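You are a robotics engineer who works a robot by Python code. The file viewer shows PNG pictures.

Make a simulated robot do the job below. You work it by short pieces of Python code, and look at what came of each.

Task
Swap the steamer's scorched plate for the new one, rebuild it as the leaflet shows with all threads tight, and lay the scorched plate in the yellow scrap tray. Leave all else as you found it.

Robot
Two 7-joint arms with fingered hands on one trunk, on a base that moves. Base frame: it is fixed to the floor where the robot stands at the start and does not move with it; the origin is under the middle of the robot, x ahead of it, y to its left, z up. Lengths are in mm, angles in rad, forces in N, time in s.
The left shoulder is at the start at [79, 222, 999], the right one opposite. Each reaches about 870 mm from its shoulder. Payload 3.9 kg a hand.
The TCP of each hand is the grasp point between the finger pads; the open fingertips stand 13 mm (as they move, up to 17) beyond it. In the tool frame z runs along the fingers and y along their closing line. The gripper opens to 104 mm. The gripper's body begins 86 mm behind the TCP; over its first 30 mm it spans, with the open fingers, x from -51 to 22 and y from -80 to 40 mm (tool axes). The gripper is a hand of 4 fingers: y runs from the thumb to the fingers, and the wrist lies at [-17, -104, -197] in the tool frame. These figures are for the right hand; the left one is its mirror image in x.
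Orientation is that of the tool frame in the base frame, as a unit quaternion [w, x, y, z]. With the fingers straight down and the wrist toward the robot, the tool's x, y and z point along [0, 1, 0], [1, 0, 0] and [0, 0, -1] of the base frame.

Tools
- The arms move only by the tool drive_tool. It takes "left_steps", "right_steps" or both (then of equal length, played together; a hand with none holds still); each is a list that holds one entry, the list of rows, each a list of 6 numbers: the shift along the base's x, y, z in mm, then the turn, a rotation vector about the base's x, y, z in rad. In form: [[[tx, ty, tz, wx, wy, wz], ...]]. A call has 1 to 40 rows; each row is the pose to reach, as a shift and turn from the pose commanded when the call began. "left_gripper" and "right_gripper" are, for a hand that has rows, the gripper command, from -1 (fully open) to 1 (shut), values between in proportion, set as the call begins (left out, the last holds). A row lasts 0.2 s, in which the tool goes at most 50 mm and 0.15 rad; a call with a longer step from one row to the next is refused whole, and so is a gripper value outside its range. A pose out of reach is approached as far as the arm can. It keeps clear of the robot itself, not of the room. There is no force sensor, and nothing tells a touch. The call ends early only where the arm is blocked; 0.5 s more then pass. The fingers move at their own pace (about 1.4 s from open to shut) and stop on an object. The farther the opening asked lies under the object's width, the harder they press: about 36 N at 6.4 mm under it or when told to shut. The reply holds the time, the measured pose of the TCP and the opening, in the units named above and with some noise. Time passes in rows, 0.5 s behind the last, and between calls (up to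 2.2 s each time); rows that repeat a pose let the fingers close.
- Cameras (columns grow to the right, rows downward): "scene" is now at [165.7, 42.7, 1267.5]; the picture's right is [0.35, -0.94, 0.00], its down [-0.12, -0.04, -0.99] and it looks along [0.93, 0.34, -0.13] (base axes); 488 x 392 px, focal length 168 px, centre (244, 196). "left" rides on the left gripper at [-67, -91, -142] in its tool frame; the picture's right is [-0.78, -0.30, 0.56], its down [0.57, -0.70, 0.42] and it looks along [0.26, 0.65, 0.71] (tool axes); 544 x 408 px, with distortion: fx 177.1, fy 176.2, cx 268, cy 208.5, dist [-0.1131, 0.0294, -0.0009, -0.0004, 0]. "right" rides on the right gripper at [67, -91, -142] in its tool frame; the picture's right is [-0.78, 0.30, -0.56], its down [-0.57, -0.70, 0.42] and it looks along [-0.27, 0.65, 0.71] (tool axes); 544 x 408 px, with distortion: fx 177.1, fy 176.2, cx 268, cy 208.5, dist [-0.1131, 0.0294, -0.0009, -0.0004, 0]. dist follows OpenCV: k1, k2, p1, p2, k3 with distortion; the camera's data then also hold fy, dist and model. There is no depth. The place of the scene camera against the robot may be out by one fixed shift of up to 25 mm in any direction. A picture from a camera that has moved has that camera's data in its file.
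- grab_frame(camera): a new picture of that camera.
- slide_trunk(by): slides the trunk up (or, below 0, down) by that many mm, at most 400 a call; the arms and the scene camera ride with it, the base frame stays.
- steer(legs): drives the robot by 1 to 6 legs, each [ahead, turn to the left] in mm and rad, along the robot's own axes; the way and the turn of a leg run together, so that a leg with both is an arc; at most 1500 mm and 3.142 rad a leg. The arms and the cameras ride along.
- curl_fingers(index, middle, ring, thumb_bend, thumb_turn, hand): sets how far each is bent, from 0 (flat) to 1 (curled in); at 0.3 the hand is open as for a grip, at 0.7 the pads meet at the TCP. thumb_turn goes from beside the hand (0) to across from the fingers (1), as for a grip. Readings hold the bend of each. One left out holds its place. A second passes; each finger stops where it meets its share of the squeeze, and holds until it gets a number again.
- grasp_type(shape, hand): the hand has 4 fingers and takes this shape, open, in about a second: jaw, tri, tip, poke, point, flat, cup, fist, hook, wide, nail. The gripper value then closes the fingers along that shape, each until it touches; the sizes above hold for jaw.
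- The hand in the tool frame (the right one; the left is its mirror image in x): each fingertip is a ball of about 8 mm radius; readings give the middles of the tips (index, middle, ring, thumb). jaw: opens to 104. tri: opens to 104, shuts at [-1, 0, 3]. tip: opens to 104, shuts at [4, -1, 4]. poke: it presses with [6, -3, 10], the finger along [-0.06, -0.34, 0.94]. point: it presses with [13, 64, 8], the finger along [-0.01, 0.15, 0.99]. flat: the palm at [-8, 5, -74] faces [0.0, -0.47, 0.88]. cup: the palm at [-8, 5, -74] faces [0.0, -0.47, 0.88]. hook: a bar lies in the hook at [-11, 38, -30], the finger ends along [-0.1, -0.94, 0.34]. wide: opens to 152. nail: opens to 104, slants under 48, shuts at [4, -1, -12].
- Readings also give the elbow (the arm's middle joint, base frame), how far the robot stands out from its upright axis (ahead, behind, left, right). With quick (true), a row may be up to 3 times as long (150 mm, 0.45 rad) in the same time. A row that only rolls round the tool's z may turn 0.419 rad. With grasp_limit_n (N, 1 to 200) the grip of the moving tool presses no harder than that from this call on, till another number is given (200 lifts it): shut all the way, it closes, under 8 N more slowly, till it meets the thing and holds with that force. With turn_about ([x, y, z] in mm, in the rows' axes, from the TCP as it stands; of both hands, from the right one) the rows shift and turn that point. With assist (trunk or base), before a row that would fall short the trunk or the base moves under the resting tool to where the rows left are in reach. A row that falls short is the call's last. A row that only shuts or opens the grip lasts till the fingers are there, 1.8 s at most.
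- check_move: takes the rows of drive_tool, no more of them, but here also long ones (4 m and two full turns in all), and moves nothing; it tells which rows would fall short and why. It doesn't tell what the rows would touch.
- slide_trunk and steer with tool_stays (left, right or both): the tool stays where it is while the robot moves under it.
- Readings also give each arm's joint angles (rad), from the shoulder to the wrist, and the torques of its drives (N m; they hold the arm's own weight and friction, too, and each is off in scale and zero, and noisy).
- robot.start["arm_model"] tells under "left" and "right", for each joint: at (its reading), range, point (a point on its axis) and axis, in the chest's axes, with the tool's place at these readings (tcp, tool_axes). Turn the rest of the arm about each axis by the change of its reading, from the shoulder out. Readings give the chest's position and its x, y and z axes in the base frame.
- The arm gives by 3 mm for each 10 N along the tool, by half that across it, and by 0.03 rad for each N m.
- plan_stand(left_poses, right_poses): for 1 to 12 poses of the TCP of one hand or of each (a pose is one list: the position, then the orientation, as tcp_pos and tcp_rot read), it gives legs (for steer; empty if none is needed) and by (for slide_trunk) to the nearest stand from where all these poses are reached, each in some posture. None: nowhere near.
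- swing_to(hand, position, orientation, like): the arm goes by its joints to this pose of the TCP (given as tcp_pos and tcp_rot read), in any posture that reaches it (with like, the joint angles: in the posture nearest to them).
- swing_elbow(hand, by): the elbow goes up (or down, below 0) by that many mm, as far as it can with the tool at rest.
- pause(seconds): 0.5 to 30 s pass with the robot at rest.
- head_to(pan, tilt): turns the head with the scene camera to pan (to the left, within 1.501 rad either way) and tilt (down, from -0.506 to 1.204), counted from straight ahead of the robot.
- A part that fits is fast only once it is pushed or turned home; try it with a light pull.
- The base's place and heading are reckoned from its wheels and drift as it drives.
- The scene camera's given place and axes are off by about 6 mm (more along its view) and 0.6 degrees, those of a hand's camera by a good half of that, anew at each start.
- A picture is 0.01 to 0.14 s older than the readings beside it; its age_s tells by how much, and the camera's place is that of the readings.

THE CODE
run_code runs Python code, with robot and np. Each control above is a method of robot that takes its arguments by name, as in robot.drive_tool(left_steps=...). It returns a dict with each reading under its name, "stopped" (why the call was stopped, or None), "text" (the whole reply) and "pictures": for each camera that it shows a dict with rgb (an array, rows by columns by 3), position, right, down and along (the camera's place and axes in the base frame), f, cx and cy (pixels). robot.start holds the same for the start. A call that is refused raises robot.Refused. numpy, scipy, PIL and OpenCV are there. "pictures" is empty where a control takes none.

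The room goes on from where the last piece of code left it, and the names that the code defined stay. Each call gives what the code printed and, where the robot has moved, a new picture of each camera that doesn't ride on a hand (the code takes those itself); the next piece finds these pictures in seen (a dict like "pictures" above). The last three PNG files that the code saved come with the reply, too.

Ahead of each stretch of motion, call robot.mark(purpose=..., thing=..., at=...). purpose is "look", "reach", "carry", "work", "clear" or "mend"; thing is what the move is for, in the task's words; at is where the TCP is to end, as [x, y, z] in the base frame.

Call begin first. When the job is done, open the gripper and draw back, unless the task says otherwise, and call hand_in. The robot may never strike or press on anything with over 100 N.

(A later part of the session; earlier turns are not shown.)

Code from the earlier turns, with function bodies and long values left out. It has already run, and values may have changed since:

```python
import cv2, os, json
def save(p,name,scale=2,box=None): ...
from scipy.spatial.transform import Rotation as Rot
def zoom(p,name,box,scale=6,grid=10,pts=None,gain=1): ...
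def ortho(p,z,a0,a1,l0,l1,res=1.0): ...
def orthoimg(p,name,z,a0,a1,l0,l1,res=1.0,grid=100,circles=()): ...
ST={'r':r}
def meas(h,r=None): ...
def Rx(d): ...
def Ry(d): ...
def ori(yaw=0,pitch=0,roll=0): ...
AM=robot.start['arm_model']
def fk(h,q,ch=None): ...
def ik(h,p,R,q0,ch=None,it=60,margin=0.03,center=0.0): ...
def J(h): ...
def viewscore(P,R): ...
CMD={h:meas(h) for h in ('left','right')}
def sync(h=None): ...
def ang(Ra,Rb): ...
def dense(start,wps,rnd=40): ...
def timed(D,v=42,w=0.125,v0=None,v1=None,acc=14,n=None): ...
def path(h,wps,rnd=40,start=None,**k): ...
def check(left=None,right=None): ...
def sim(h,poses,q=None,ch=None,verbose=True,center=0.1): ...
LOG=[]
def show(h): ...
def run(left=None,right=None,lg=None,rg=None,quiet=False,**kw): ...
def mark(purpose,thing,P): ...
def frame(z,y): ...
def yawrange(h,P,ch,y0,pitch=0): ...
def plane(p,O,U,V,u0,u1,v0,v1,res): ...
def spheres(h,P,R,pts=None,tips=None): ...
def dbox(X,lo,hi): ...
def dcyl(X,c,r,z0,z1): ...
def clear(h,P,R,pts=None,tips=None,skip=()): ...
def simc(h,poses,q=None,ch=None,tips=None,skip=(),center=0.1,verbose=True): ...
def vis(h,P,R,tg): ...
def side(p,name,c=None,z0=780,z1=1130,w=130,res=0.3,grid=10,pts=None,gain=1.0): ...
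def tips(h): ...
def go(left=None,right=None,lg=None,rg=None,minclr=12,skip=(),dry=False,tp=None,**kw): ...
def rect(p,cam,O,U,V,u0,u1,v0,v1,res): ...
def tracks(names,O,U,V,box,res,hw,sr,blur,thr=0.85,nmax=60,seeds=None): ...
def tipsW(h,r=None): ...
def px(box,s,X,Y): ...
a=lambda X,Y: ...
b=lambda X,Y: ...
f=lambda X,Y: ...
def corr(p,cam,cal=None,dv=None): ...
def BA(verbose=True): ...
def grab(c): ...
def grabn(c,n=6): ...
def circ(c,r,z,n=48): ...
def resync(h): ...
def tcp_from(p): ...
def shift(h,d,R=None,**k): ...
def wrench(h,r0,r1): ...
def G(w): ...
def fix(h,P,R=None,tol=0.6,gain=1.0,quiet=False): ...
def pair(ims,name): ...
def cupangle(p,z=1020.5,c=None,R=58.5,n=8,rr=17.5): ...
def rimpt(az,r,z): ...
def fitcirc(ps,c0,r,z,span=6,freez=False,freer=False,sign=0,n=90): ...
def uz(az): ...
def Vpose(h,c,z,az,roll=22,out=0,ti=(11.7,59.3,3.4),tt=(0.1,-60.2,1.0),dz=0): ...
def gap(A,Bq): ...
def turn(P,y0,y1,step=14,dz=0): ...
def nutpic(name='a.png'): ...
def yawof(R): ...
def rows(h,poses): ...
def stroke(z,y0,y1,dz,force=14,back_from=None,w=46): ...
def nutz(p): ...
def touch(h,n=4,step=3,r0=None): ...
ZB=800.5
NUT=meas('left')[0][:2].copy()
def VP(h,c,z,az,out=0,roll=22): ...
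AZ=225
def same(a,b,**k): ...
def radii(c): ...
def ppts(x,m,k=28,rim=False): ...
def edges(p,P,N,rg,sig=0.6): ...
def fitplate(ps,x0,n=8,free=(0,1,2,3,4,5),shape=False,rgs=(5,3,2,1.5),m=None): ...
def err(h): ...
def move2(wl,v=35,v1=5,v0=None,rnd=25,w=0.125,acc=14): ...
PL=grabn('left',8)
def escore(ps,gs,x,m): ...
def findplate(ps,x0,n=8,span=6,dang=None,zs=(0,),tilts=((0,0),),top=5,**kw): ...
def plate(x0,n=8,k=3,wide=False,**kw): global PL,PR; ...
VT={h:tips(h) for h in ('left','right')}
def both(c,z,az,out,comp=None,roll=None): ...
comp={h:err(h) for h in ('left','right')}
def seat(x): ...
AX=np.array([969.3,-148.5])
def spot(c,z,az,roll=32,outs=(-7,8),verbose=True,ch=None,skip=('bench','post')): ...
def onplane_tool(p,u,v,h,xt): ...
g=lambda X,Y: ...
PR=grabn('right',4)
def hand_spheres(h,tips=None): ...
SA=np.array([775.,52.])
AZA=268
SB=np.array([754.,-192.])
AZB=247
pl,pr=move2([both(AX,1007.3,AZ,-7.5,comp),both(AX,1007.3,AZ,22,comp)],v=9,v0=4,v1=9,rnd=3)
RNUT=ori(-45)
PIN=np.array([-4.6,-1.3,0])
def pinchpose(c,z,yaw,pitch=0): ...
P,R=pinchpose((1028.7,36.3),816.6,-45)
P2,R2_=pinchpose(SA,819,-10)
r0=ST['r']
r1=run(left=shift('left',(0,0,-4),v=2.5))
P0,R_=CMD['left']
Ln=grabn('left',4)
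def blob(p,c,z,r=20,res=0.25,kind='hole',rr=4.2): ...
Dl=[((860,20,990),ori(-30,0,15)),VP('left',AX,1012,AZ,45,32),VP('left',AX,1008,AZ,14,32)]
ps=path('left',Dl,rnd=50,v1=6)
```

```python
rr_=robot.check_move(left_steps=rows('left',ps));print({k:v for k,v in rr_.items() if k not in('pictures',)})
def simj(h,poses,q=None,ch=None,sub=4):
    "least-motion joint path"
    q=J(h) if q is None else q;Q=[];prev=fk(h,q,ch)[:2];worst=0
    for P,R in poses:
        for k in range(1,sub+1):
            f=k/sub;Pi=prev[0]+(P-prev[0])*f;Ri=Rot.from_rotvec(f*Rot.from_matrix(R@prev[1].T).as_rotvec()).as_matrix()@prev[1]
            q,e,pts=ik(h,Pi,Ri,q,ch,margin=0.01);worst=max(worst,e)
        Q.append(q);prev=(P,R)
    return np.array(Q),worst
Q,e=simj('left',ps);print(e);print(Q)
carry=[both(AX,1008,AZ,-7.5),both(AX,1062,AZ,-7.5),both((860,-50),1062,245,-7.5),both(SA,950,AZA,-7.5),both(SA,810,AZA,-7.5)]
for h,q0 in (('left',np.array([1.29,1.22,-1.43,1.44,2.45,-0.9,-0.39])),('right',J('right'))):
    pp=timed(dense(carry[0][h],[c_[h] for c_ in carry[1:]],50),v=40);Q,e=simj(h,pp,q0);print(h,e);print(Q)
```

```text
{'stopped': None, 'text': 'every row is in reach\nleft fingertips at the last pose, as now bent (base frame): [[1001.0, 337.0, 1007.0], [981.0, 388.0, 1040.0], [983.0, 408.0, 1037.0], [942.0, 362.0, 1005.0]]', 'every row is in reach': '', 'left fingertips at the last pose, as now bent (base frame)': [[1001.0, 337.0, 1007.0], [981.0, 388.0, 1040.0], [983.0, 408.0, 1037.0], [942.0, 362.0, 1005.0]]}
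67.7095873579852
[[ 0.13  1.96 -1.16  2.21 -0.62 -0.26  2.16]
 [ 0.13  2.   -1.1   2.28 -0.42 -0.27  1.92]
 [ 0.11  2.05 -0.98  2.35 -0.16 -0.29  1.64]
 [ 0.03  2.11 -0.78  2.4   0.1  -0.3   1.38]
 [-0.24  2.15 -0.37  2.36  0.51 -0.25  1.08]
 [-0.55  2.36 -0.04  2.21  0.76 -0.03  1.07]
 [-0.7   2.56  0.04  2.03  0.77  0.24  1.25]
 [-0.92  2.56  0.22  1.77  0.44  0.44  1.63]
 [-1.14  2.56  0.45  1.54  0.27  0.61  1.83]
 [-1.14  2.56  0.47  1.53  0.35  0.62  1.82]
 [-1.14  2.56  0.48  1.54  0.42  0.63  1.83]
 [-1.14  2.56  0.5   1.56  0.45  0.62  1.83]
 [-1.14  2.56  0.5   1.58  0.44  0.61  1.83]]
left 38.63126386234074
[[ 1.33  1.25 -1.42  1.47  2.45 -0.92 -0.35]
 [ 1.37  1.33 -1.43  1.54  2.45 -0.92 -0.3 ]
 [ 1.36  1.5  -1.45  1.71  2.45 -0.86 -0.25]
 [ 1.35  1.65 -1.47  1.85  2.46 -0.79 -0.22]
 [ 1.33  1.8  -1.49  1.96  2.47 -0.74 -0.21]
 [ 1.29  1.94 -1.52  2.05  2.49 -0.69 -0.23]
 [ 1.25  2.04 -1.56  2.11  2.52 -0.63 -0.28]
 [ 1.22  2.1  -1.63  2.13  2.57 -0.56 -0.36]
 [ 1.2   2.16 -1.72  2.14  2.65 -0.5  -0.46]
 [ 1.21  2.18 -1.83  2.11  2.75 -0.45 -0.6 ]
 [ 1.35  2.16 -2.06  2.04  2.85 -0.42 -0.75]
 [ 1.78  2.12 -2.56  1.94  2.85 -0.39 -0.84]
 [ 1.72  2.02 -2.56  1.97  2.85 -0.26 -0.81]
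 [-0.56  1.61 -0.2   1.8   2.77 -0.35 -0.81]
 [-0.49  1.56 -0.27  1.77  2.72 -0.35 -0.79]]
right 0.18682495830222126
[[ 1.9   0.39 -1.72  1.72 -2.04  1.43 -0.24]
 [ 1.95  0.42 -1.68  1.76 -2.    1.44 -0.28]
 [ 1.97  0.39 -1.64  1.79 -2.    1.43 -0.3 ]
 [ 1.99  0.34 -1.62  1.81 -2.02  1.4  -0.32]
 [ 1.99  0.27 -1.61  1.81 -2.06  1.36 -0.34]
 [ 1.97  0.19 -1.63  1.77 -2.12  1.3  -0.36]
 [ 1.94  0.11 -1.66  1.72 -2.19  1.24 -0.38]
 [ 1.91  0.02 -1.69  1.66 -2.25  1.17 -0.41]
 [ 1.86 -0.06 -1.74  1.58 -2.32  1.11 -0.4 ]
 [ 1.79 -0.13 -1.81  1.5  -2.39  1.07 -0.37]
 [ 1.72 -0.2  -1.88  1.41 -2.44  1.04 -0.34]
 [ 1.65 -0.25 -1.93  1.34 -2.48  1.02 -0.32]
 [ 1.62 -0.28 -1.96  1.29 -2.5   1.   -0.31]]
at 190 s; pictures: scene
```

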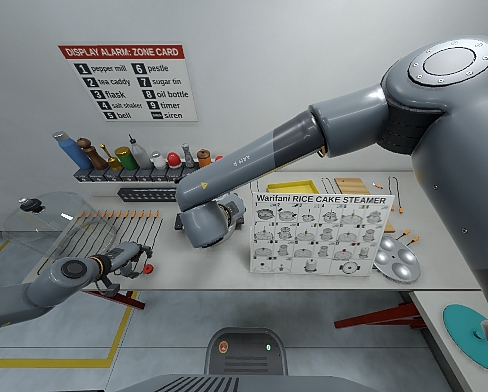

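```python
def family(h,P,R,ch=None,n=40,seed=0):
    rg=AM[h]['rg'];g=np.random.default_rng(seed);out=[]
    for i in range(n):
        q0=rg[:,0]+(rg[:,1]-rg[:,0])*g.uniform(.1,.9,7);q,e,pts=ik(h,P,R,q0,ch,it=40,margin=0.05)
        if e<0.5:
            s,w,el=pts[1],pts[5],pts[3];u=(w-s)/np.linalg.norm(w-s);dn=np.array([0,0,-1.]);dn=dn-u*(dn@u);dn/=np.linalg.norm(dn);sd=np.cross(u,dn)*(1 if h=='left' else -1)
            out.append((np.degrees(np.arctan2((el-s)@sd,(el-s)@dn)),q,el))
    return sorted(out,key=lambda t:t[0])
for nm,(P,R) in dict(post=both(AX,1008,AZ,-7.5)['left'],mid=both((860,-50),1062,245,-7.5)['left'],Ahi=both(SA,950,AZA,-7.5)['left'],A=both(SA,810,AZA,-7.5)['left'],B=both(SB,810,AZB,-7.5)['left']).items():
    print(nm);last=-999
    for sw,q,el in family('left',P,R,n=70):
        if q[5]<0 and sw-last>12: print('  ',round(sw),q,el.round());last=sw
```

```text
post
   -126 [ 1.86  0.1   2.52  1.1  -1.34 -1.56 -1.3 ] [ 789. -144. 1324.]
   -94 [ 1.58 -0.16  1.88  1.17 -0.75 -1.85 -1.15] [ 780. -182. 1238.]
   -8 [ 0.69  0.15  0.36  1.44  0.82 -1.92 -0.3 ] [ 704.  -51. 1054.]
   5 [ 0.63  0.28  0.22  1.46  1.   -1.83 -0.22] [ 694.  -14. 1053.]
   22 [ 0.59  0.48  0.03  1.48  1.23 -1.69 -0.14] [ 683.   34. 1064.]
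   51 [ 0.62  0.8  -0.29  1.49  1.58 -1.41 -0.1 ] [ 673.  102. 1113.]
   63 [ 0.68  0.93 -0.45  1.5   1.73 -1.29 -0.11] [ 673.  122. 1143.]
   109 [ 1.26  1.23 -1.38  1.45  2.41 -0.91 -0.36] [ 696.  137. 1280.]
   122 [ 1.5   1.21 -1.71  1.41  2.67 -0.86 -0.51] [ 709.  121. 1317.]
   159 [ 1.9   0.92 -2.47  1.22 -2.81 -0.91 -0.97] [ 747.   42. 1381.]
mid
   -135 [ 2.15  0.32  2.5   1.71 -1.51 -1.53 -1.55] [ 760. -107. 1424.]
   -119 [ 2.    0.13  2.31  1.73 -1.3  -1.74 -1.51] [ 777. -143. 1372.]
   -107 [ 1.86  0.01  2.14  1.75 -1.13 -1.9  -1.45] [ 784. -163. 1326.]
   11 [ 0.23  0.39  0.51  2.08  1.18 -1.96  0.12] [ 583.   41. 1007.]
   25 [ 0.13  0.57  0.44  2.08  1.33 -1.79  0.18] [ 553.   86. 1025.]
   59 [-0.07  1.06  0.3   2.07  1.67 -1.34  0.2 ] [ 499.  178. 1120.]
   72 [-0.14  1.25  0.27  2.06  1.81 -1.17  0.17] [ 490.  198. 1169.]
   88 [-0.22  1.48  0.24  2.05  2.01 -0.99  0.1 ] [ 488.  210. 1232.]
   112 [ 2.3   1.96 -2.52  2.03  2.39 -0.72 -0.19] [ 512.  194. 1350.]
   153 [-0.5   2.45  0.01  1.79 -2.81 -0.73 -0.89] [ 580.  113. 1449.]
Ahi
   -133 [ 1.85  0.71  2.51  1.8  -1.38 -1.47 -1.83] [ 763.   24. 1363.]
   -98 [ 1.49  0.27  2.19  1.86 -0.89 -1.92 -1.62] [ 795.  -58. 1239.]
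   0 [ 0.01  0.04  0.93  2.17  0.9  -1.95 -0.21] [510. -43. 967.]
   15 [-0.18  0.19  0.8   2.18  1.08 -1.77 -0.09] [451.  -5. 976.]
   39 [-0.44  0.45  0.66  2.18  1.3  -1.47  0.02] [ 381.   58. 1020.]
   57 [-0.61  0.68  0.6   2.17  1.46 -1.22  0.06] [ 346.  105. 1076.]
   76 [-0.79  0.94  0.57  2.16  1.64 -0.95  0.07] [ 332.  147. 1149.]
   90 [-0.93  1.13  0.58  2.15  1.8  -0.76  0.03] [ 339.  171. 1206.]
   111 [ 1.87  2.45 -2.43  2.15  2.17 -0.55 -0.25] [ 379.  173. 1295.]
   149 [ 0.27  2.17 -1.08  1.97 -2.81 -0.5  -1.16] [ 491.  174. 1398.]
   173 [-0.62  2.4  -0.49  1.82 -2.16 -0.74 -1.58] [ 575.  137. 1424.]
A
   -106 [ 1.3   0.41  2.51  1.55 -0.84 -1.64 -1.75] [ 776.   -8. 1189.]
   -90 [ 1.18  0.21  2.31  1.59 -0.6  -1.78 -1.61] [ 767.  -47. 1143.]
   -17 [ 0.2  -0.14  1.16  1.83  0.58 -1.82 -0.69] [558. -96. 973.]
   -5 [ 0.03 -0.08  0.98  1.85  0.74 -1.72 -0.57] [512. -78. 965.]
   11 [-0.17  0.05  0.77  1.86  0.93 -1.57 -0.44] [458. -44. 968.]
   46 [-0.47  0.45  0.44  1.88  1.28 -1.17 -0.24] [ 375.   52. 1020.]
   65 [-0.57  0.69  0.3   1.88  1.46 -0.94 -0.19] [ 359.  104. 1066.]
   96 [-0.66  1.12  0.1   1.86  1.83 -0.57 -0.23] [ 379.  174. 1157.]
   111 [-0.64  1.34 -0.03  1.84  2.15 -0.42 -0.39] [ 411.  197. 1203.]
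   147 [ 0.26  1.73 -1.21  1.66 -2.81 -0.44 -1.39] [ 521.  209. 1280.]
   166 [ 1.26  1.6  -2.46  1.54 -2.27 -0.63 -1.77] [ 591.  193. 1301.]
B
   -16 [-0.34 -0.35  0.22  2.14  0.55 -1.57 -0.51] [ 429. -174.  986.]
   15 [-0.46  0.12 -0.02  2.17  0.8  -1.28 -0.2 ] [379. -50. 986.]
   27 [-0.47  0.32 -0.1   2.18  0.88 -1.14 -0.09] [373.   3. 999.]
   44 [-0.46  0.59 -0.21  2.19  0.96 -0.93  0.06] [ 381.   70. 1028.]
   66 [-0.39  0.92 -0.39  2.2   1.   -0.65  0.27] [ 413.  142. 1080.]
   88 [-0.19  1.24 -0.71  2.2   0.88 -0.34  0.62] [ 470.  188. 1143.]
   100 [ 0.04  1.39 -1.05  2.15  0.43 -0.14  1.15] [ 510.  200. 1177.]
   128 [ 0.91  1.46 -1.73  2.01 -2.8  -0.01 -1.52] [ 615.  187. 1250.]
at 190 s; pictures: none, as the robot has not moved
```

```python
def swivel(h):
    pts=fk(h,J(h))[2];s,w,el=pts[1],pts[5],pts[3];u=(w-s)/np.linalg.norm(w-s);dn=np.array([0,0,-1.]);dn=dn-u*(dn@u);dn/=np.linalg.norm(dn);sd=np.cross(u,dn)*(1 if h=='left' else -1)
    return round(float(np.degrees(np.arctan2((el-s)@sd,(el-s)@dn)))),el.round()
print(swivel('left'),swivel('right'))
mark('reach','top plate',VP('left',AX,1008,AZ,14,32)[0])
def elbow(h,by):
    r=robot.swing_elbow(hand=h,by=float(by));ST['r']=r;print(r['stopped'],swivel(h));show(h)
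elbow('left',-200)
ps=path('left',Dl,rnd=50,v1=6);Q,e=simj('left',ps);print(e,Q[[0,len(Q)//2,-1]])
go(left=ps,lg=-1,tp=VT,minclr=2,skip=('post',));print(swivel('left'))
```

```text
(132, array([ 502.,  201., 1331.])) (123, array([ 785., -498., 1363.]))
None (94, array([ 378.,  188., 1208.]))
left t 192.4 P [777.32  56.5  859.2 ] dP [ 0.24  0.2  -0.8 ] dR [-0.05 -0.15  0.23] open 47.6 q [-0.8   1.29 -0.07  2.3   0.37 -0.52  0.75] tq [ 2.2   7.15  7.8   5.47 -1.19  0.19  0.05]
72.49543110207321 [[-0.8   1.35 -0.04  2.33  0.39 -0.53  0.74]
 [-0.91  2.29  0.56  2.05  1.99 -0.3  -0.04]
 [-1.14  2.56  0.87  1.57  2.85 -0.57 -0.5 ]]
sim left 13 err 0.0 margin 0.08 q [ 0.74  0.93 -0.49  1.38  1.77 -1.3  -0.18] elbow [ 685.  117. 1156.] {'bench': (63, 0, 0), 'shelf': (36, 17, 11), 'stack': (-5, 0, 7)}
TOO CLOSE left -5
Traceback (most recent call last):
  File "code79", line 11, in <module>
    go(left=ps,lg=-1,tp=VT,minclr=2,skip=('post',));print(swivel('left'))
    ~~^^^^^^^^^^^^^^^^^^^^^^^^^^^^^^^^^^^^^^^^^^^^^
  File "code19", line 23, in go
    if not ok: raise RuntimeError('not moved')
               ^^^^^^^^^^^^^^^^^^^^^^^^^^^^^^^
RuntimeError: not moved
at 192 s; pictures: scene
```

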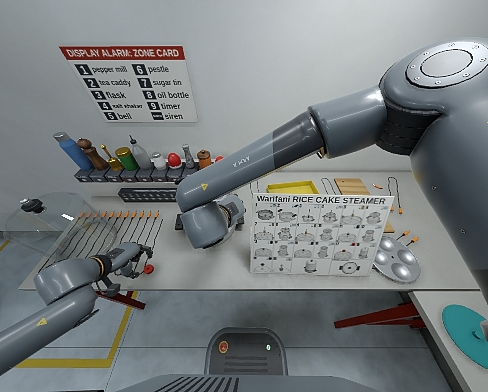

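```python
import inspect
ps_=grabn('scene',3);pl_=grabn('left',3);pr_=grabn('right',3)
save(ps_,'a.png',2);save(pl_,'b.png',2);save(pr_,'c.png',2)
print(meas('left'),meas('right'))
```

```text
(array([777.32,  56.5 , 859.2 ]), array([[ 0.17,  0.99,  0.  ],
       [ 0.99, -0.17, -0.  ],
       [-0.  ,  0.  , -1.  ]])) (array([ 898.98, -218.44, 1006.3 ]), array([[ 0.66,  0.64,  0.39],
       [ 0.53, -0.77,  0.37],
       [ 0.54, -0.03, -0.84]]))
at 192 s; pictures: a.png, b.png, c.png
```

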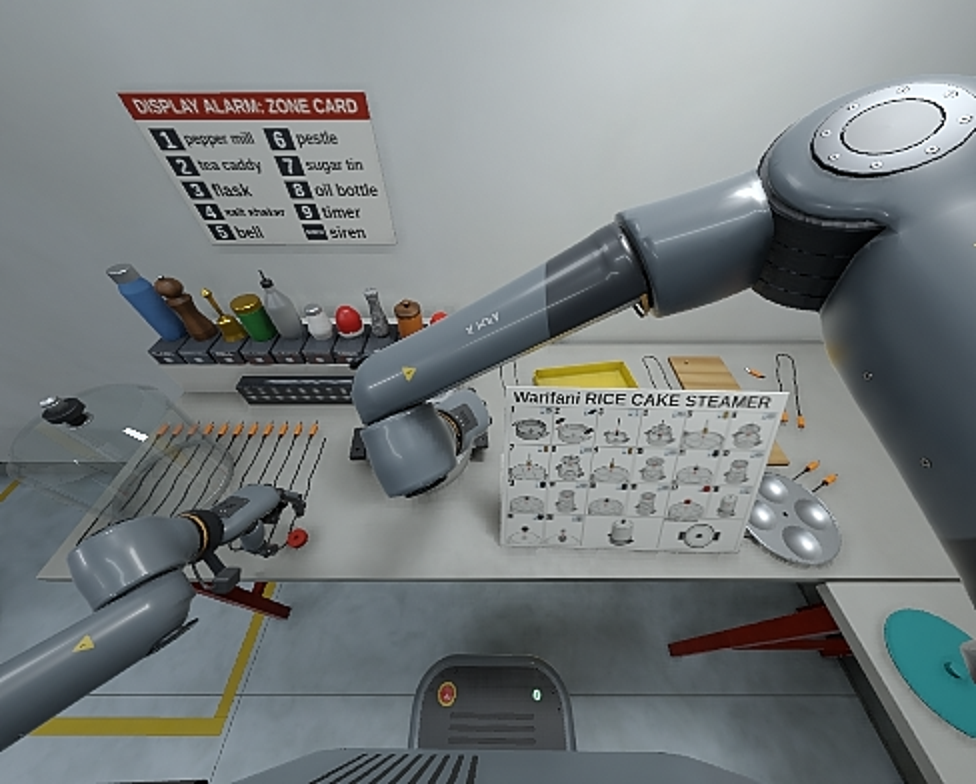

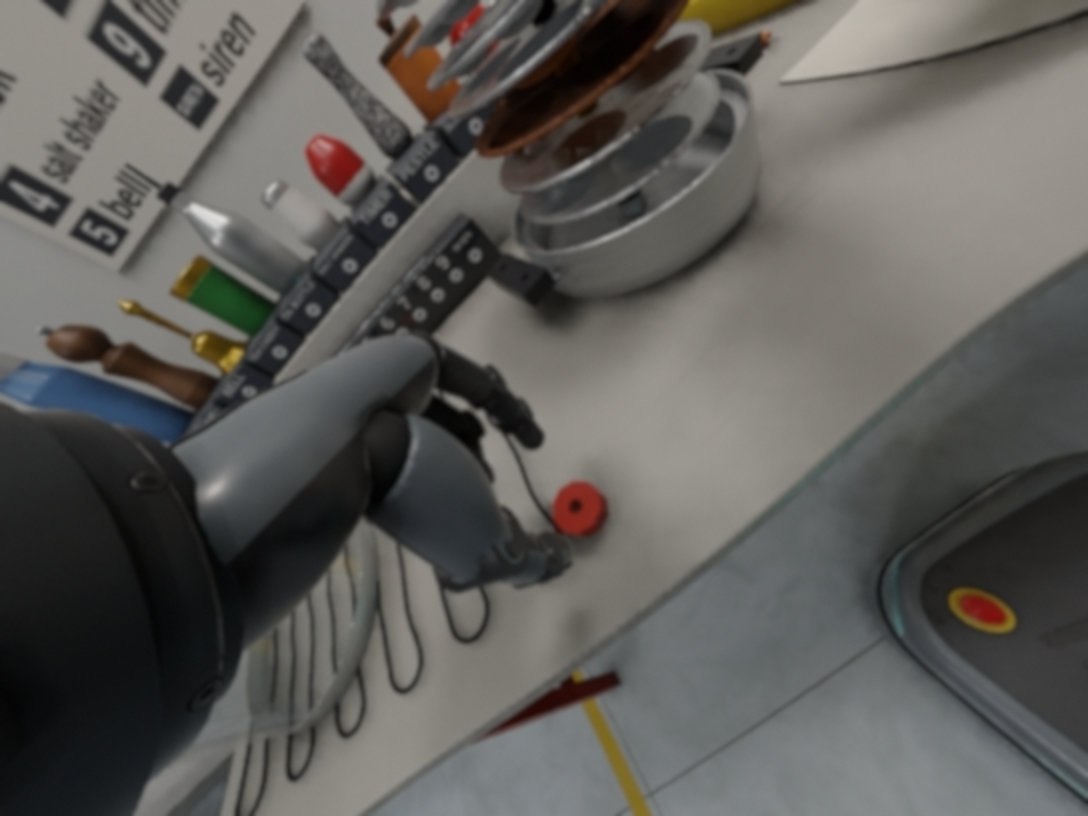

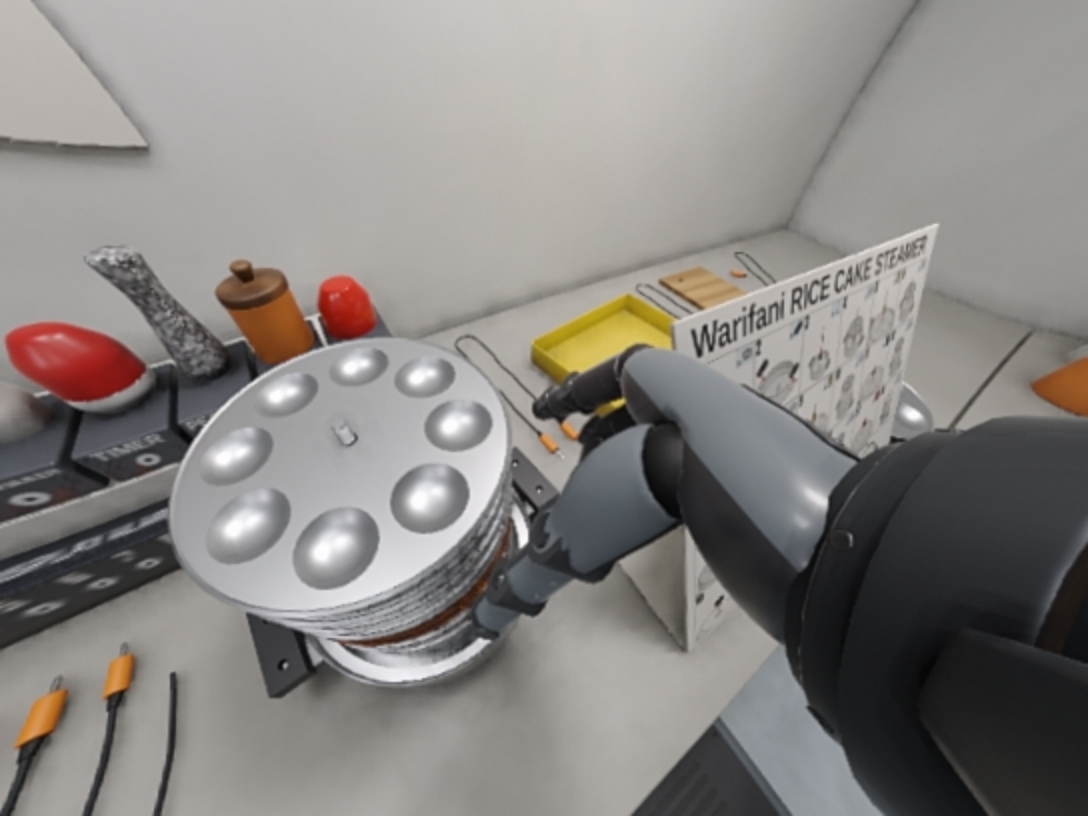

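```python
print(VP('left',AX,1008,225,14,32), VP('left',AX,1012,225,45,32)[0], CMD['left'])
for wp in [(870,60,980),(900,60,1010),(900,40,1020),(880,40,1030)]:
    Dl=[(np.array(wp,float),ori(-30,0,15)),VP('left',AX,1014,225,45,32),VP('left',AX,1008,225,14,32)]
    pl=path('left',Dl,rnd=50,v1=8)
    print(wp);go(left=pl,dry=True,tp={'left':VT['left']},minclr=3)
```

```text
(array([1034.44,  -83.37, 1006.36]), array([[ 0.53,  0.77, -0.36],
       [ 0.66, -0.64, -0.39],
       [-0.53, -0.03, -0.85]])) [1056.36  -61.45 1010.36] (array([777.08,  56.3 , 860.  ]), array([[ 0.17,  0.98,  0.  ],
       [ 0.98, -0.17,  0.  ],
       [ 0.  ,  0.  , -1.  ]]))
(870, 60, 980)
sim left 13 err 0.0 margin 0.15 q [ 0.74  0.92 -0.49  1.38  1.77 -1.3  -0.18] elbow [ 685.  117. 1155.] {'bench': (62, 0, 0), 'shelf': (36, 17, 11), 'stack': (10, 18, 12)}
dry ok
(900, 60, 1010)
sim left 13 err 0.0 margin 0.16 q [ 0.75  0.94 -0.51  1.38  1.79 -1.29 -0.18] elbow [ 685.  119. 1158.] {'bench': (63, 0, 0), 'shelf': (36, 17, 11), 'stack': (10, 18, 12)}
dry ok
(900, 40, 1020)
sim left 14 err 0.0 margin 0.13 q [ 0.75  0.93 -0.5   1.38  1.78 -1.3  -0.18] elbow [ 685.  118. 1158.] {'bench': (62, 0, 0), 'shelf': (36, 17, 12), 'stack': (10, 18, 13)}
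dry ok
(880, 40, 1030)
sim left 14 err 0.0 margin 0.09 q [ 0.75  0.93 -0.5   1.38  1.78 -1.3  -0.18] elbow [ 685.  118. 1158.] {'bench': (63, 0, 0), 'shelf': (36, 17, 12), 'stack': (8, 0, 8)}
dry ok
at 192 s; pictures: scene
```

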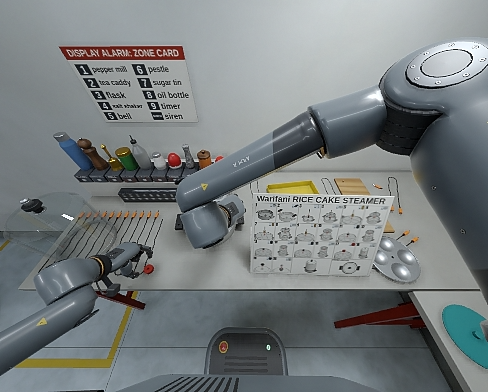

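```python
Dl=dense(CMD['left'],[(np.array((880,60,990.)),ori(-30,0,15)),VP('left',AX,1014,225,45,32),VP('left',AX,1008,225,14,32)],50)
Dr=dense(CMD['right'],[VP('right',AX,1008,225,14,32)],50)
pl,pr=same(Dl,Dr,v1=8)
mark('reach','top plate',pl[-1][0])
go(left=pl,right=pr,lg=-1,tp=VT,minclr=3,grasp_limit_n=30)
print(swivel('left'),swivel('right'))
x7=plate([AX[0],AX[1],1017.5,0,0,25],wide=True,dang=10);seat(x7)
save(PL,'b.png',2);save(PR,'c.png',2)
```

```text
sim left 13 err 0.0 margin 0.16 q [ 0.75  0.93 -0.5   1.38  1.78 -1.3  -0.18] elbow [ 685.  118. 1157.] {'bench': (62, 0, 0), 'shelf': (36, 17, 11), 'stack': (10, 18, 12)}
sim right 13 err 0.0 margin 0.61 q [ 2.03  0.35 -1.87  1.78 -1.96  1.31 -0.1 ] elbow [ 770. -467. 1395.] {'leaflet': (29, 16, 0), 'stack': (10, 0, 12)}
left t 196.3 P [1033.42  -86.25 1008.3 ] dP [-1.02 -2.89  1.94] dR [-0.12 -0.02  0.4 ] open 91.4 q [ 0.73  0.92 -0.46  1.41  1.75 -1.31 -0.15] tq [16.91  8.76  9.95  4.58  0.06  0.2   0.02]
right t 196.3 P [ 903.19 -214.77 1006.2 ] dP [-0.7  -0.12  0.08] dR [0.41 0.07 0.46] open 98.1 q [ 1.89  0.41 -1.75  1.81 -2.08  1.43 -0.16] tq [14.07  5.33  6.73 -0.97 -0.17  0.49  0.  ]
(63, array([ 683.,  116., 1149.])) (123, array([ 785., -496., 1363.]))
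plate [ 969.49 -147.99 1018.11    0.29   -0.36   24.99] 0.28 408
Li Lt Ri Rt (r,depth) [(103.0, 8.2), (101.3, 9.5), (104.7, 10.4), (106.2, 10.2)]
at 197 s; pictures: scene, b.png, c.png
```

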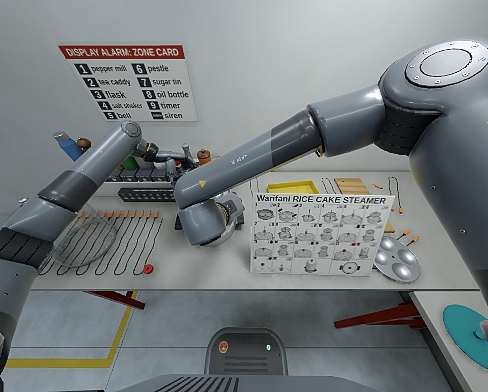

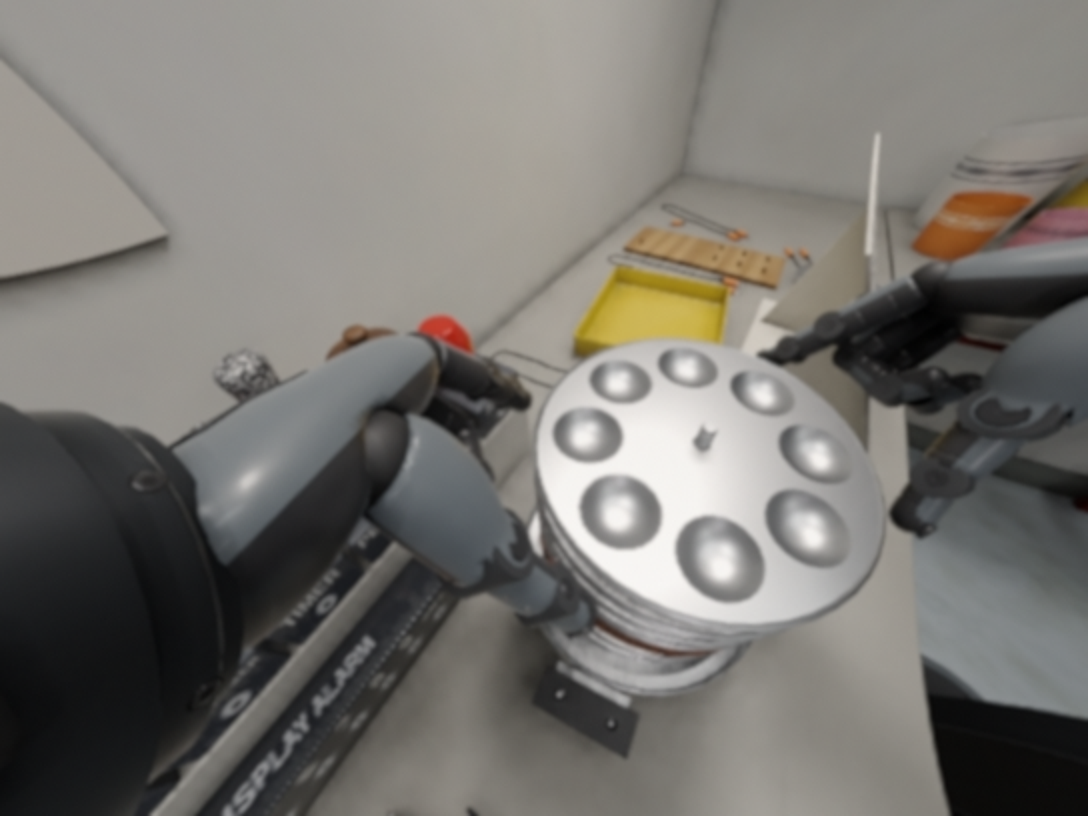

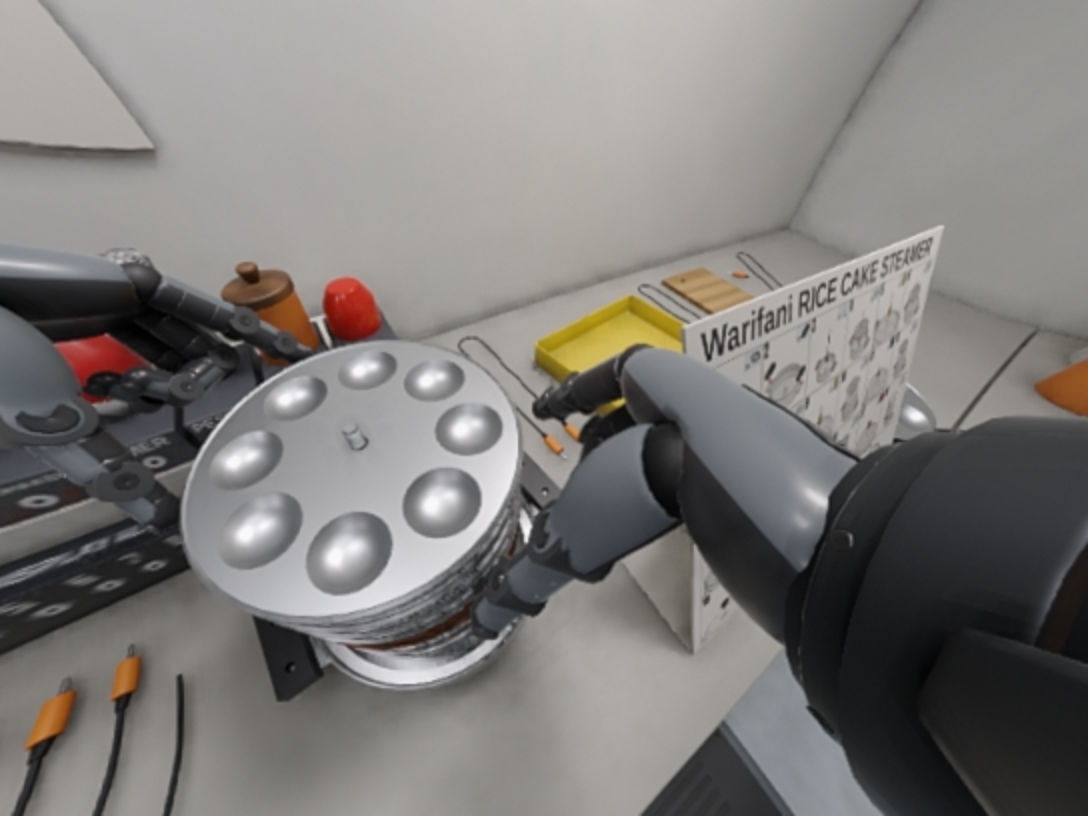

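```python
print(tips('left'),tips('right'));print(ST['r']['text'][:1500])
comp={h:err(h) for h in ('left','right')}
c=x7[:2]
wl=[both(c,1007.5,225,-7.5,comp),both(c,1045,225,-7.5,comp)]
wl2=[both(c,1062,225,-7.5,comp),both((900,-70),1062,240,-7.5,comp),both(SA,960,AZA,-7.5,comp),both(SA,850,AZA,-7.5,comp)]
pl,pr=move2(wl+wl2,v=30)
go(left=pl,right=pr,tp=VT,dry=True,minclr=-20)
for h,p in (('left',pl),('right',pr)):
    Q,w=simj(h,p);print(h,w);print(Q[::2].round(2))
```

```text
[[ 12.3  58.8   2.7]
 [-10.6  -4.2 -45.5]
 [-29.4  -7.5 -54.2]
 [ -0.2 -60.7   1.1]] [[ 12.1  57.2   4.1]
 [-10.8  -3.  -45.2]
 [-30.3  -6.9 -53.7]
 [  0.1 -60.    1.5]]
clock: 196.3
left_tcp_pos: [975.3, 352.4, 1008.3]
left_tcp_rot: [0.156, 0.758, 0.59, -0.228]
left_opening: 91.4
left_shape: tip
left_bend: [0.32, 0.93, 0.95, 0.36, 0.97]
left_fingertips: [[-12.3, 58.8, 2.7], [10.6, -4.2, -45.5], [29.4, -7.5, -54.2], [0.2, -60.7, 1.1]]
left_joint angles: [0.726, 0.915, -0.459, 1.405, 1.747, -1.312, -0.154]
left_joint torques: [16.91, 8.76, 9.95, 4.58, 0.06, 0.2, 0.02]
left_elbow: [571.2, 391.1, 1149.1]
right_tcp_pos: [910.5, 181.3, 1006.2]
right_tcp_rot: [-0.163, 0.815, 0.509, 0.225]
right_opening: 98.1
right_shape: tip
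right_bend: [0.32, 0.93, 0.95, 0.13, 0.98]
right_fingertips: [[12.1, 57.2, 4.1], [-10.8, -3.0, -45.2], [-30.3, -6.9, -53.7], [0.1, -60.0, 1.5]]
right_joint angles: [1.885, 0.412, -1.751, 1.808, -2.079, 1.429, -0.161]
right_joint torques: [14.07, 5.33, 6.73, -0.97, -0.17, 0.49, 0.0]
right_elbow: [917.7, -121.0, 1361.5]
left joints allow a turn about the tool's z of: [0.873, -2.618]
right joints allow a turn about the tool's z of: [3.84, -1.222]
trunk travel left (down, up): [-709.0, 231.0]
robot x, y, heading: [504.8, -99.6, 0.426]
stands out: [700.0, 242.0, 496.0, 285.0]
chest position: [506.1, -101.4, 1255.5]
chest axes: [[0.9088, 0.4171, -0.0006], [-0.4171, 0.9088, -0.0001], [0.0005, 0.0004, 1.0]]
head pan, tilt: [0.002, 0.85]
sim left 19 err 0.0 margin 0.35 q [-0.52  0.54  0.45  1.96  1.34 -1.16 -0.15] elbow [ 363.   72. 1039.] {'bench': (40, 0, 18), 'shelf': (56, 17, 0), 'dome': (35, 24, 14), 'stack': (-4, 0, 0), 'post': (66, 0, 3)}
sim right 19 err 0.0 margin 0.18 q [ 1.73 -0.22 -1.9   1.39 -2.43  1.03 -0.32] elbow [ 743. -350. 1255.] {'bench': (41, 0, 18), 'leaflet': (31, 17, 0), 'stack': (-2, 18, 0), 'post': (39, 0, 5)}
dry ok
left 0.1938427891258623
[[ 0.69  0.94 -0.45  1.48  1.75 -1.3  -0.12]
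 [ 0.69  1.02 -0.4   1.58  1.78 -1.33 -0.02]
 [ 0.45  1.19 -0.25  1.77  1.83 -1.23  0.06]
 [ 0.14  1.34 -0.04  1.91  1.9  -1.11  0.09]
 [-0.24  1.37  0.22  2.02  1.89 -1.    0.1 ]
 [-0.54  1.27  0.43  2.1   1.82 -0.94  0.11]
 [-0.74  1.14  0.54  2.14  1.76 -0.91  0.09]
 [-0.84  1.03  0.54  2.13  1.72 -0.85  0.03]
 [-0.76  1.01  0.37  2.03  1.68 -0.78 -0.06]
 [-0.69  0.98  0.27  1.95  1.67 -0.75 -0.12]]
right 0.06929830142942009
[[ 1.88  0.37 -1.74  1.73 -2.07  1.42 -0.2 ]
 [ 1.94  0.43 -1.69  1.73 -2.    1.45 -0.27]
 [ 1.97  0.39 -1.64  1.76 -2.01  1.42 -0.32]
 [ 1.98  0.32 -1.62  1.77 -2.04  1.37 -0.36]
 [ 1.96  0.22 -1.64  1.75 -2.11  1.31 -0.37]
 [ 1.93  0.13 -1.66  1.71 -2.18  1.23 -0.4 ]
 [ 1.91  0.02 -1.68  1.64 -2.25  1.15 -0.43]
 [ 1.84 -0.08 -1.75  1.56 -2.33  1.1  -0.41]
 [ 1.76 -0.16 -1.83  1.46 -2.41  1.06 -0.37]
 [ 1.7  -0.21 -1.88  1.4  -2.45  1.04 -0.34]]
at 199 s; pictures: scene
```

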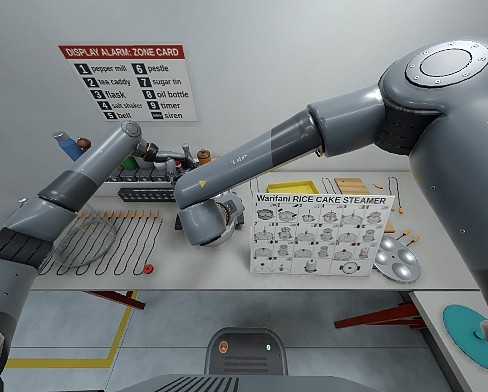

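```python
for r in LOG[-22:]:
    print(r['clock'],r['left_opening'],r['left_bend'],r['left_fingertips'][3],'|',r['right_opening'],r['right_bend'],r['right_fingertips'][3], meas('left',r)[0].round())
```

```text
150.8 19.7 [0.64, 0.63, 0.69, 0.6, 1.0] [0.7, -23.2, 3.1] | 102.4 [0.33, 0.3, 0.3, 0.3, 0.97] [0.8, -60.2, 1.0] [1030.   31.  818.]
151.3 19.7 [0.64, 0.63, 0.69, 0.6, 1.0] [0.7, -23.2, 3.1] | 102.4 [0.33, 0.3, 0.3, 0.3, 0.97] [0.8, -60.2, 1.0] [1029.   34.  817.]
151.9 19.7 [0.64, 0.64, 0.69, 0.6, 1.0] [0.7, -23.2, 3.1] | 102.4 [0.33, 0.3, 0.3, 0.3, 0.97] [0.8, -60.2, 1.0] [1030.   35.  815.]
152.4 20.2 [0.64, 0.64, 0.69, 0.6, 1.0] [1.0, -24.3, 3.3] | 102.4 [0.33, 0.3, 0.3, 0.3, 0.97] [0.8, -60.2, 1.0] [1030.   34.  815.]
153.5 39.2 [0.54, 0.54, 0.57, 0.6, 1.0] [0.0, -32.4, 3.5] | 102.4 [0.33, 0.3, 0.3, 0.3, 0.97] [0.8, -60.2, 1.0] [1029.   34.  815.]
154.9 45.3 [0.52, 0.52, 0.52, 0.51, 1.0] [-0.6, -31.0, 3.0] | 102.4 [0.33, 0.3, 0.3, 0.3, 0.97] [0.8, -60.2, 1.0] [1027.   33.  900.]
159.6 95.5 [0.32, 0.93, 0.95, 0.35, 0.98] [-0.2, -59.8, 0.9] | 101.8 [0.32, 0.93, 0.95, 0.3, 0.97] [0.8, -60.2, 1.0] [1032.  -87. 1020.]
161.0 95.5 [0.32, 0.93, 0.95, 0.35, 0.98] [-0.2, -59.8, 0.9] | 101.8 [0.32, 0.93, 0.95, 0.3, 0.97] [0.8, -60.2, 1.0] [1027.  -93. 1016.]
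162.1 95.5 [0.32, 0.93, 0.95, 0.35, 0.98] [-0.2, -59.8, 0.9] | 101.8 [0.32, 0.93, 0.95, 0.3, 0.98] [0.8, -60.2, 1.0] [1023.  -96. 1015.]
166.3 88.2 [0.32, 0.93, 0.95, 0.39, 0.98] [1.6, -57.0, 1.2] | 87.2 [0.32, 0.93, 0.95, 0.4, 0.99] [-0.6, -57.5, 1.0] [1023.  -96. 1015.]
174.1 104.0 [0.31, 0.93, 0.95, 0.34, 0.98] [-0.7, -59.7, 0.9] | 102.3 [0.32, 0.93, 0.95, 0.3, 0.97] [1.1, -59.8, 0.6] [1036.  -84. 1005.]
175.3 104.0 [0.3, 0.93, 0.95, 0.3, 0.98] [0.8, -60.1, 1.1] | 102.4 [0.31, 0.93, 0.95, 0.3, 0.97] [1.1, -59.8, 0.6] [1021.  -98. 1006.]
176.4 97.5 [0.31, 0.93, 0.95, 0.35, 0.98] [-0.6, -61.6, 1.0] | 99.2 [0.3, 0.93, 0.95, 0.29, 0.97] [0.0, -60.8, 0.4] [1020.  -97. 1015.]
177.8 101.8 [0.32, 0.93, 0.95, 0.34, 0.98] [-0.5, -60.1, 1.0] | 98.1 [0.32, 0.93, 0.95, 0.13, 0.98] [0.1, -60.0, 1.5] [1038.  -79. 1007.]
180.6 47.8 [0.52, 0.93, 0.95, 0.52, 1.0] [-0.7, -33.1, 2.4] | 98.1 [0.32, 0.93, 0.95, 0.13, 0.98] [0.1, -60.0, 1.5] [1029.   34.  850.]
181.8 47.8 [0.52, 0.93, 0.95, 0.52, 1.0] [-0.7, -33.1, 2.4] | 98.1 [0.32, 0.93, 0.95, 0.13, 0.98] [0.1, -60.0, 1.5] [1032.   39.  816.]
183.5 25.8 [0.61, 0.96, 0.98, 0.6, 1.0] [-0.2, -22.4, 3.0] | 98.1 [0.32, 0.93, 0.95, 0.13, 0.98] [0.1, -60.0, 1.5] [1032.   39.  816.]
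186.5 26.5 [0.62, 1.0, 1.0, 0.6, 1.0] [-0.2, -22.4, 3.0] | 98.1 [0.32, 0.93, 0.95, 0.13, 0.98] [0.1, -60.0, 1.5] [777.  56. 819.]
187.2 26.5 [0.62, 1.0, 1.0, 0.6, 1.0] [-0.2, -22.4, 3.0] | 98.1 [0.32, 0.93, 0.95, 0.13, 0.98] [0.1, -60.0, 1.5] [777.  57. 816.]
189.0 47.6 [0.52, 0.93, 0.95, 0.52, 1.0] [0.3, -32.9, 2.7] | 98.1 [0.32, 0.93, 0.95, 0.13, 0.98] [0.1, -60.0, 1.5] [777.  55. 816.]
189.8 47.6 [0.52, 0.93, 0.95, 0.52, 1.0] [0.3, -32.9, 2.7] | 98.1 [0.32, 0.93, 0.95, 0.13, 0.98] [0.1, -60.0, 1.5] [777.  56. 860.]
196.3 91.4 [0.32, 0.93, 0.95, 0.36, 0.97] [0.2, -60.7, 1.1] | 98.1 [0.32, 0.93, 0.95, 0.13, 0.98] [0.1, -60.0, 1.5] [1033.  -86. 1008.]
at 199 s; pictures: none, as the robot has not moved
```

```python
VT={h:tips(h) for h in ('left','right')}
c=x7[:2];comp={h:err(h) for h in ('left','right')}
pl,pr=move2([both(c,1007.5,225,-7.5,comp)],v=8,v1=3,v0=5)
mark('reach','top plate',pl[-1][0])
go(left=pl,right=pr,tp=VT,minclr=-8,quiet=True);s=seat(x7)
comp={h:err(h) for h in ('left','right')};print(comp)
if abs(s[:,0].mean()-88.5)<2 and s[:,0].max()<92:
    pl,pr=move2([both(c,1046,225,-7.5,comp)],v=9,v1=5,v0=3,acc=4)
    mark('carry','top plate',pl[-1][0])
    go(left=pl,right=pr,tp=VT,minclr=-8)
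    x7=plate([c[0],c[1],1056.5,0,0,25],wide=True,dang=5,zs=(-4,0,4));seat(x7)
    save(PL,'b.png',2);save(PR,'c.png',2)
```

```text
sim left 3 err 0.0 margin 0.7 q [ 0.69  0.94 -0.46  1.48  1.74 -1.29 -0.11] elbow [ 674.  122. 1146.] {'shelf': (47, 17, 0), 'stack': (-5, 0, 2)}
sim right 3 err 0.0 margin 0.62 q [ 1.97  0.33 -1.83  1.69 -1.98  1.33 -0.17] elbow [ 776. -467. 1379.] {'leaflet': (30, 17, 0), 'stack': (-8, 18, 2)}
Li Lt Ri Rt (r,depth) [(88.8, 12.7), (92.1, 12.9), (88.7, 9.8), (88.4, 9.1)]
{'left': array([-0.24,  1.3 ,  0.47]), 'right': array([-0.45, -1.48,  0.79])}
at 200 s; pictures: scene
```

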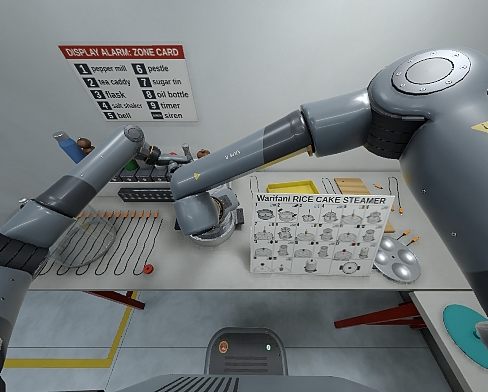

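```python
pl,pr=move2([both(c,1009,225,-7.5,comp),both(c,1046,225,-7.5,comp)],v=9,v1=5,v0=3,acc=4,rnd=3)
mark('carry','top plate',pl[-1][0])
go(left=pl,right=pr,tp=VT,minclr=-10)
x7=plate([c[0],c[1],1056.5,0,0,25],wide=True,dang=5,zs=(-4,0,4));seat(x7)
save(PL,'b.png',2);save(PR,'c.png',2)
```

```text
sim left 6 err 0.0 margin 0.69 q [ 0.73  0.97 -0.45  1.53  1.77 -1.32 -0.05] elbow [ 677.  127. 1162.] {'shelf': (57, 17, 0), 'stack': (-7, 18, 0)}
sim right 6 err 0.0 margin 0.63 q [ 2.05  0.38 -1.8   1.71 -1.9   1.33 -0.22] elbow [ 766. -474. 1406.] {'leaflet': (35, 17, 0), 'stack': (-9, 0, 0)}
left t 201.8 P [1019.15 -101.05 1043.1 ] dP [-0.06 -0.83 -0.8 ] dR [-0.18 -0.09  0.28] open 86.1 q [ 0.72  0.96 -0.43  1.54  1.75 -1.33 -0.04] tq [16.75  7.25  9.71  6.09  1.21 -0.01  0.11]
right t 201.8 P [ 916.96 -198.42 1043.6 ] dP [-3.13 -1.05 -0.71] dR [0.55 0.1  0.05] open 95.3 q [ 1.92  0.43 -1.69  1.75 -2.01  1.44 -0.25] tq [15.74  6.73  8.11 -2.47 -1.09 -0.09  0.1 ]
plate [ 965.5  -149.55 1056.22    1.3    -0.06   28.92] 0.4 413
Li Lt Ri Rt (r,depth) [(85.7, 13.9), (84.0, 13.1), (86.0, 9.1), (91.0, 8.1)]
at 202 s; pictures: scene, b.png, c.png
```

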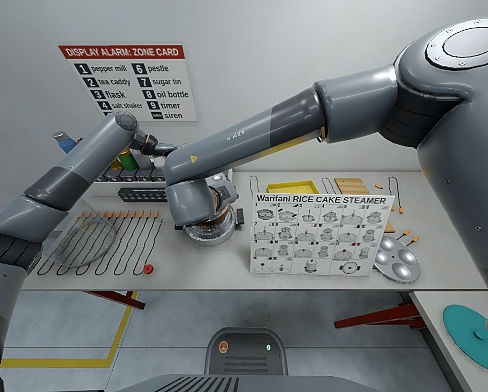

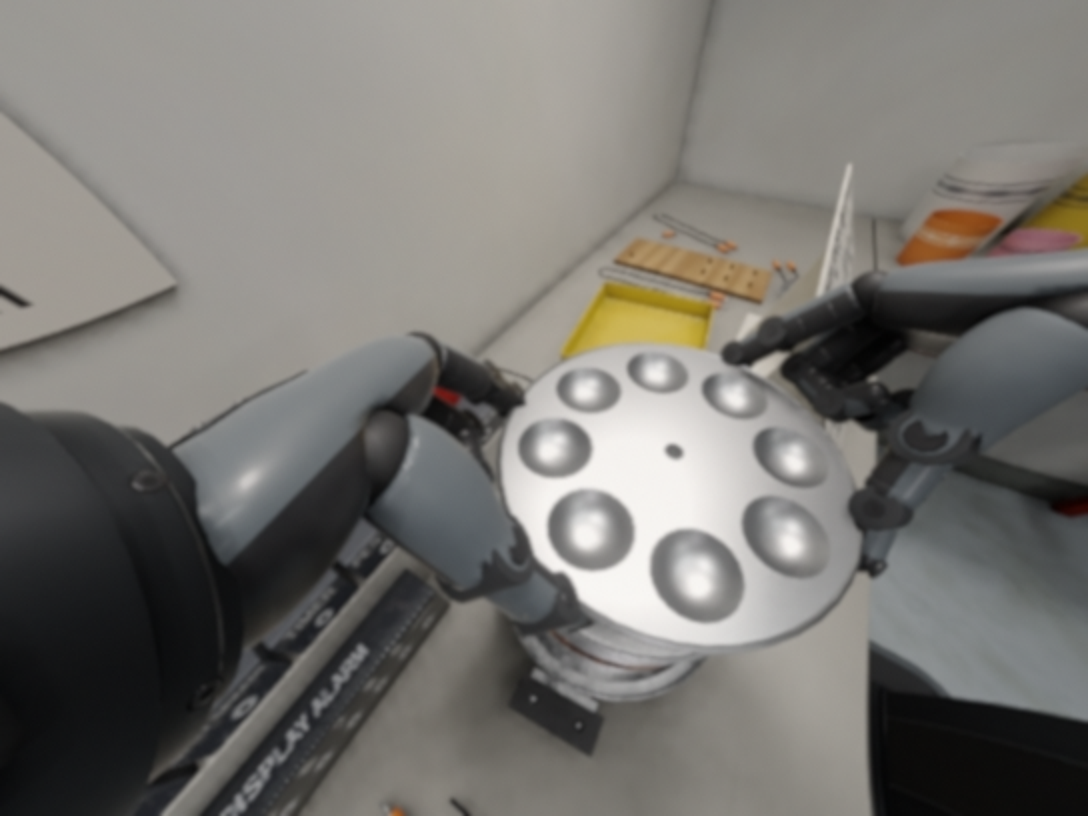

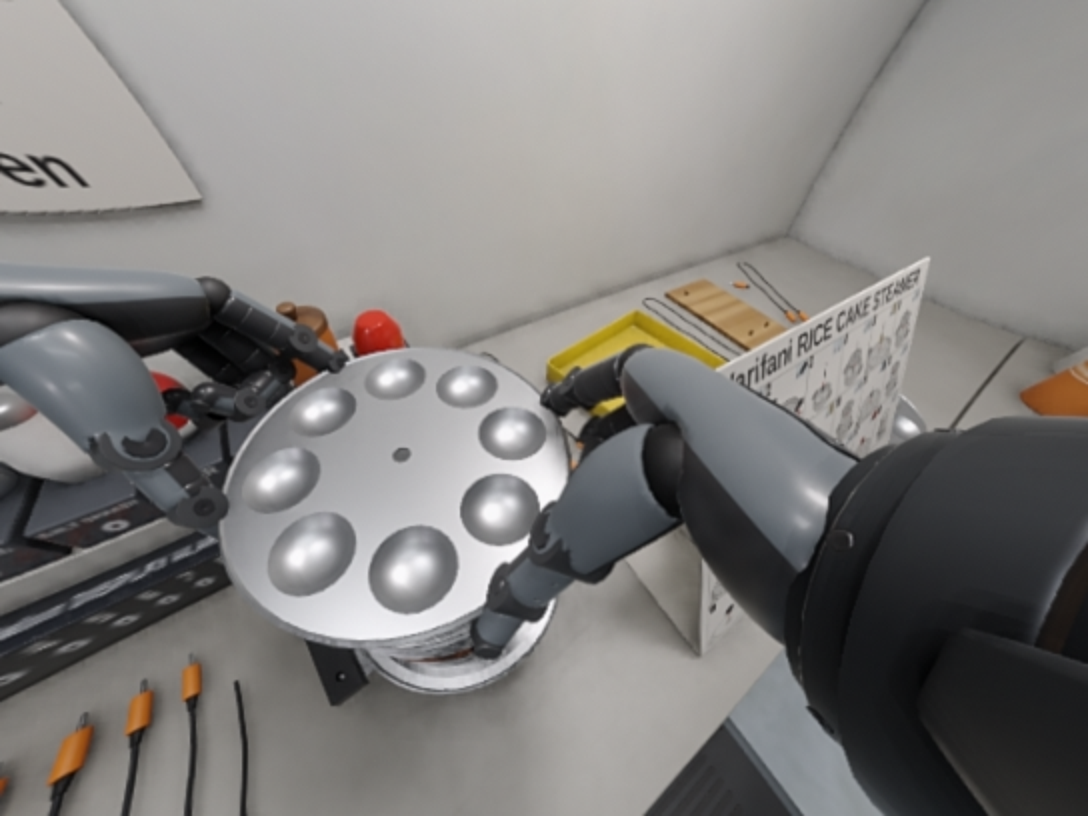

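```python
for h in ('left','right'): print(h,wrench(h,LOG[-2],LOG[-1]),wrench(h,LOG[-3],LOG[-1])[0],tips(h)[[0,3]].ravel())
radii(x7[:2])
PL=grabn('left',5);PR=grabn('right',5)
x,i=fitplate([PL,PR],x7);print(x,i);print(fitplate([PL],x7),fitplate([PR],x7))
Rm=Rx(x[3])@Ry(x[4]);rim=circ((0,0),85,0,72)@Rm.T+x[:3]
T=np.r_[tipsW('left')[[0,3]],tipsW('right')[[0,3]]]
zoom(PL,'b.png',(220,150,480,340),4,pts=np.r_[rim,T],gain=1.3);zoom(PR,'c.png',(70,150,330,340),4,pts=np.r_[rim,T],gain=1.3)
```

```text
left (array([-0.6,  1.1,  1.3]), array([ 0.56,  0.75,  0.25, -0.84,  0.2 , -0.09, -0.02])) [-3.1 -3.3  0.8] [ 10.8  50.6   4.9   0.9 -57.6   1. ]
right (array([-0.1, -0.2,  0.5]), array([ 0.21,  0.34,  0.25, -0.37,  0.04,  0.04, -0.08])) [3.6 3.4 1.7] [ 12.5  57.6   3.    0.  -65.7  -1.9]
left r [85.73 84.32] z [1042.61 1045.07] tips [-10.8  50.6   4.9  -0.9 -57.6   1. ]
right r [85.76 90.97] z [1045.2  1048.09] tips [ 12.5  57.6   3.    0.  -65.7  -1.9]
[ 965.16 -148.89 1056.61    1.94    0.     29.  ] {'med': 0.34, 'n': 357, 'R': 58.5, 'r': 18.2}
(array([ 965.08, -148.92, 1056.26,    1.96,    0.08,   29.01]), {'med': 0.23, 'n': 217, 'R': 58.5, 'r': 18.2}) (array([ 966.18, -149.98, 1057.15,    1.94,   -0.18,   29.34]), {'med': 0.2, 'n': 218, 'R': 58.5, 'r': 18.2})
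at 204 s; pictures: b.png, c.png
```

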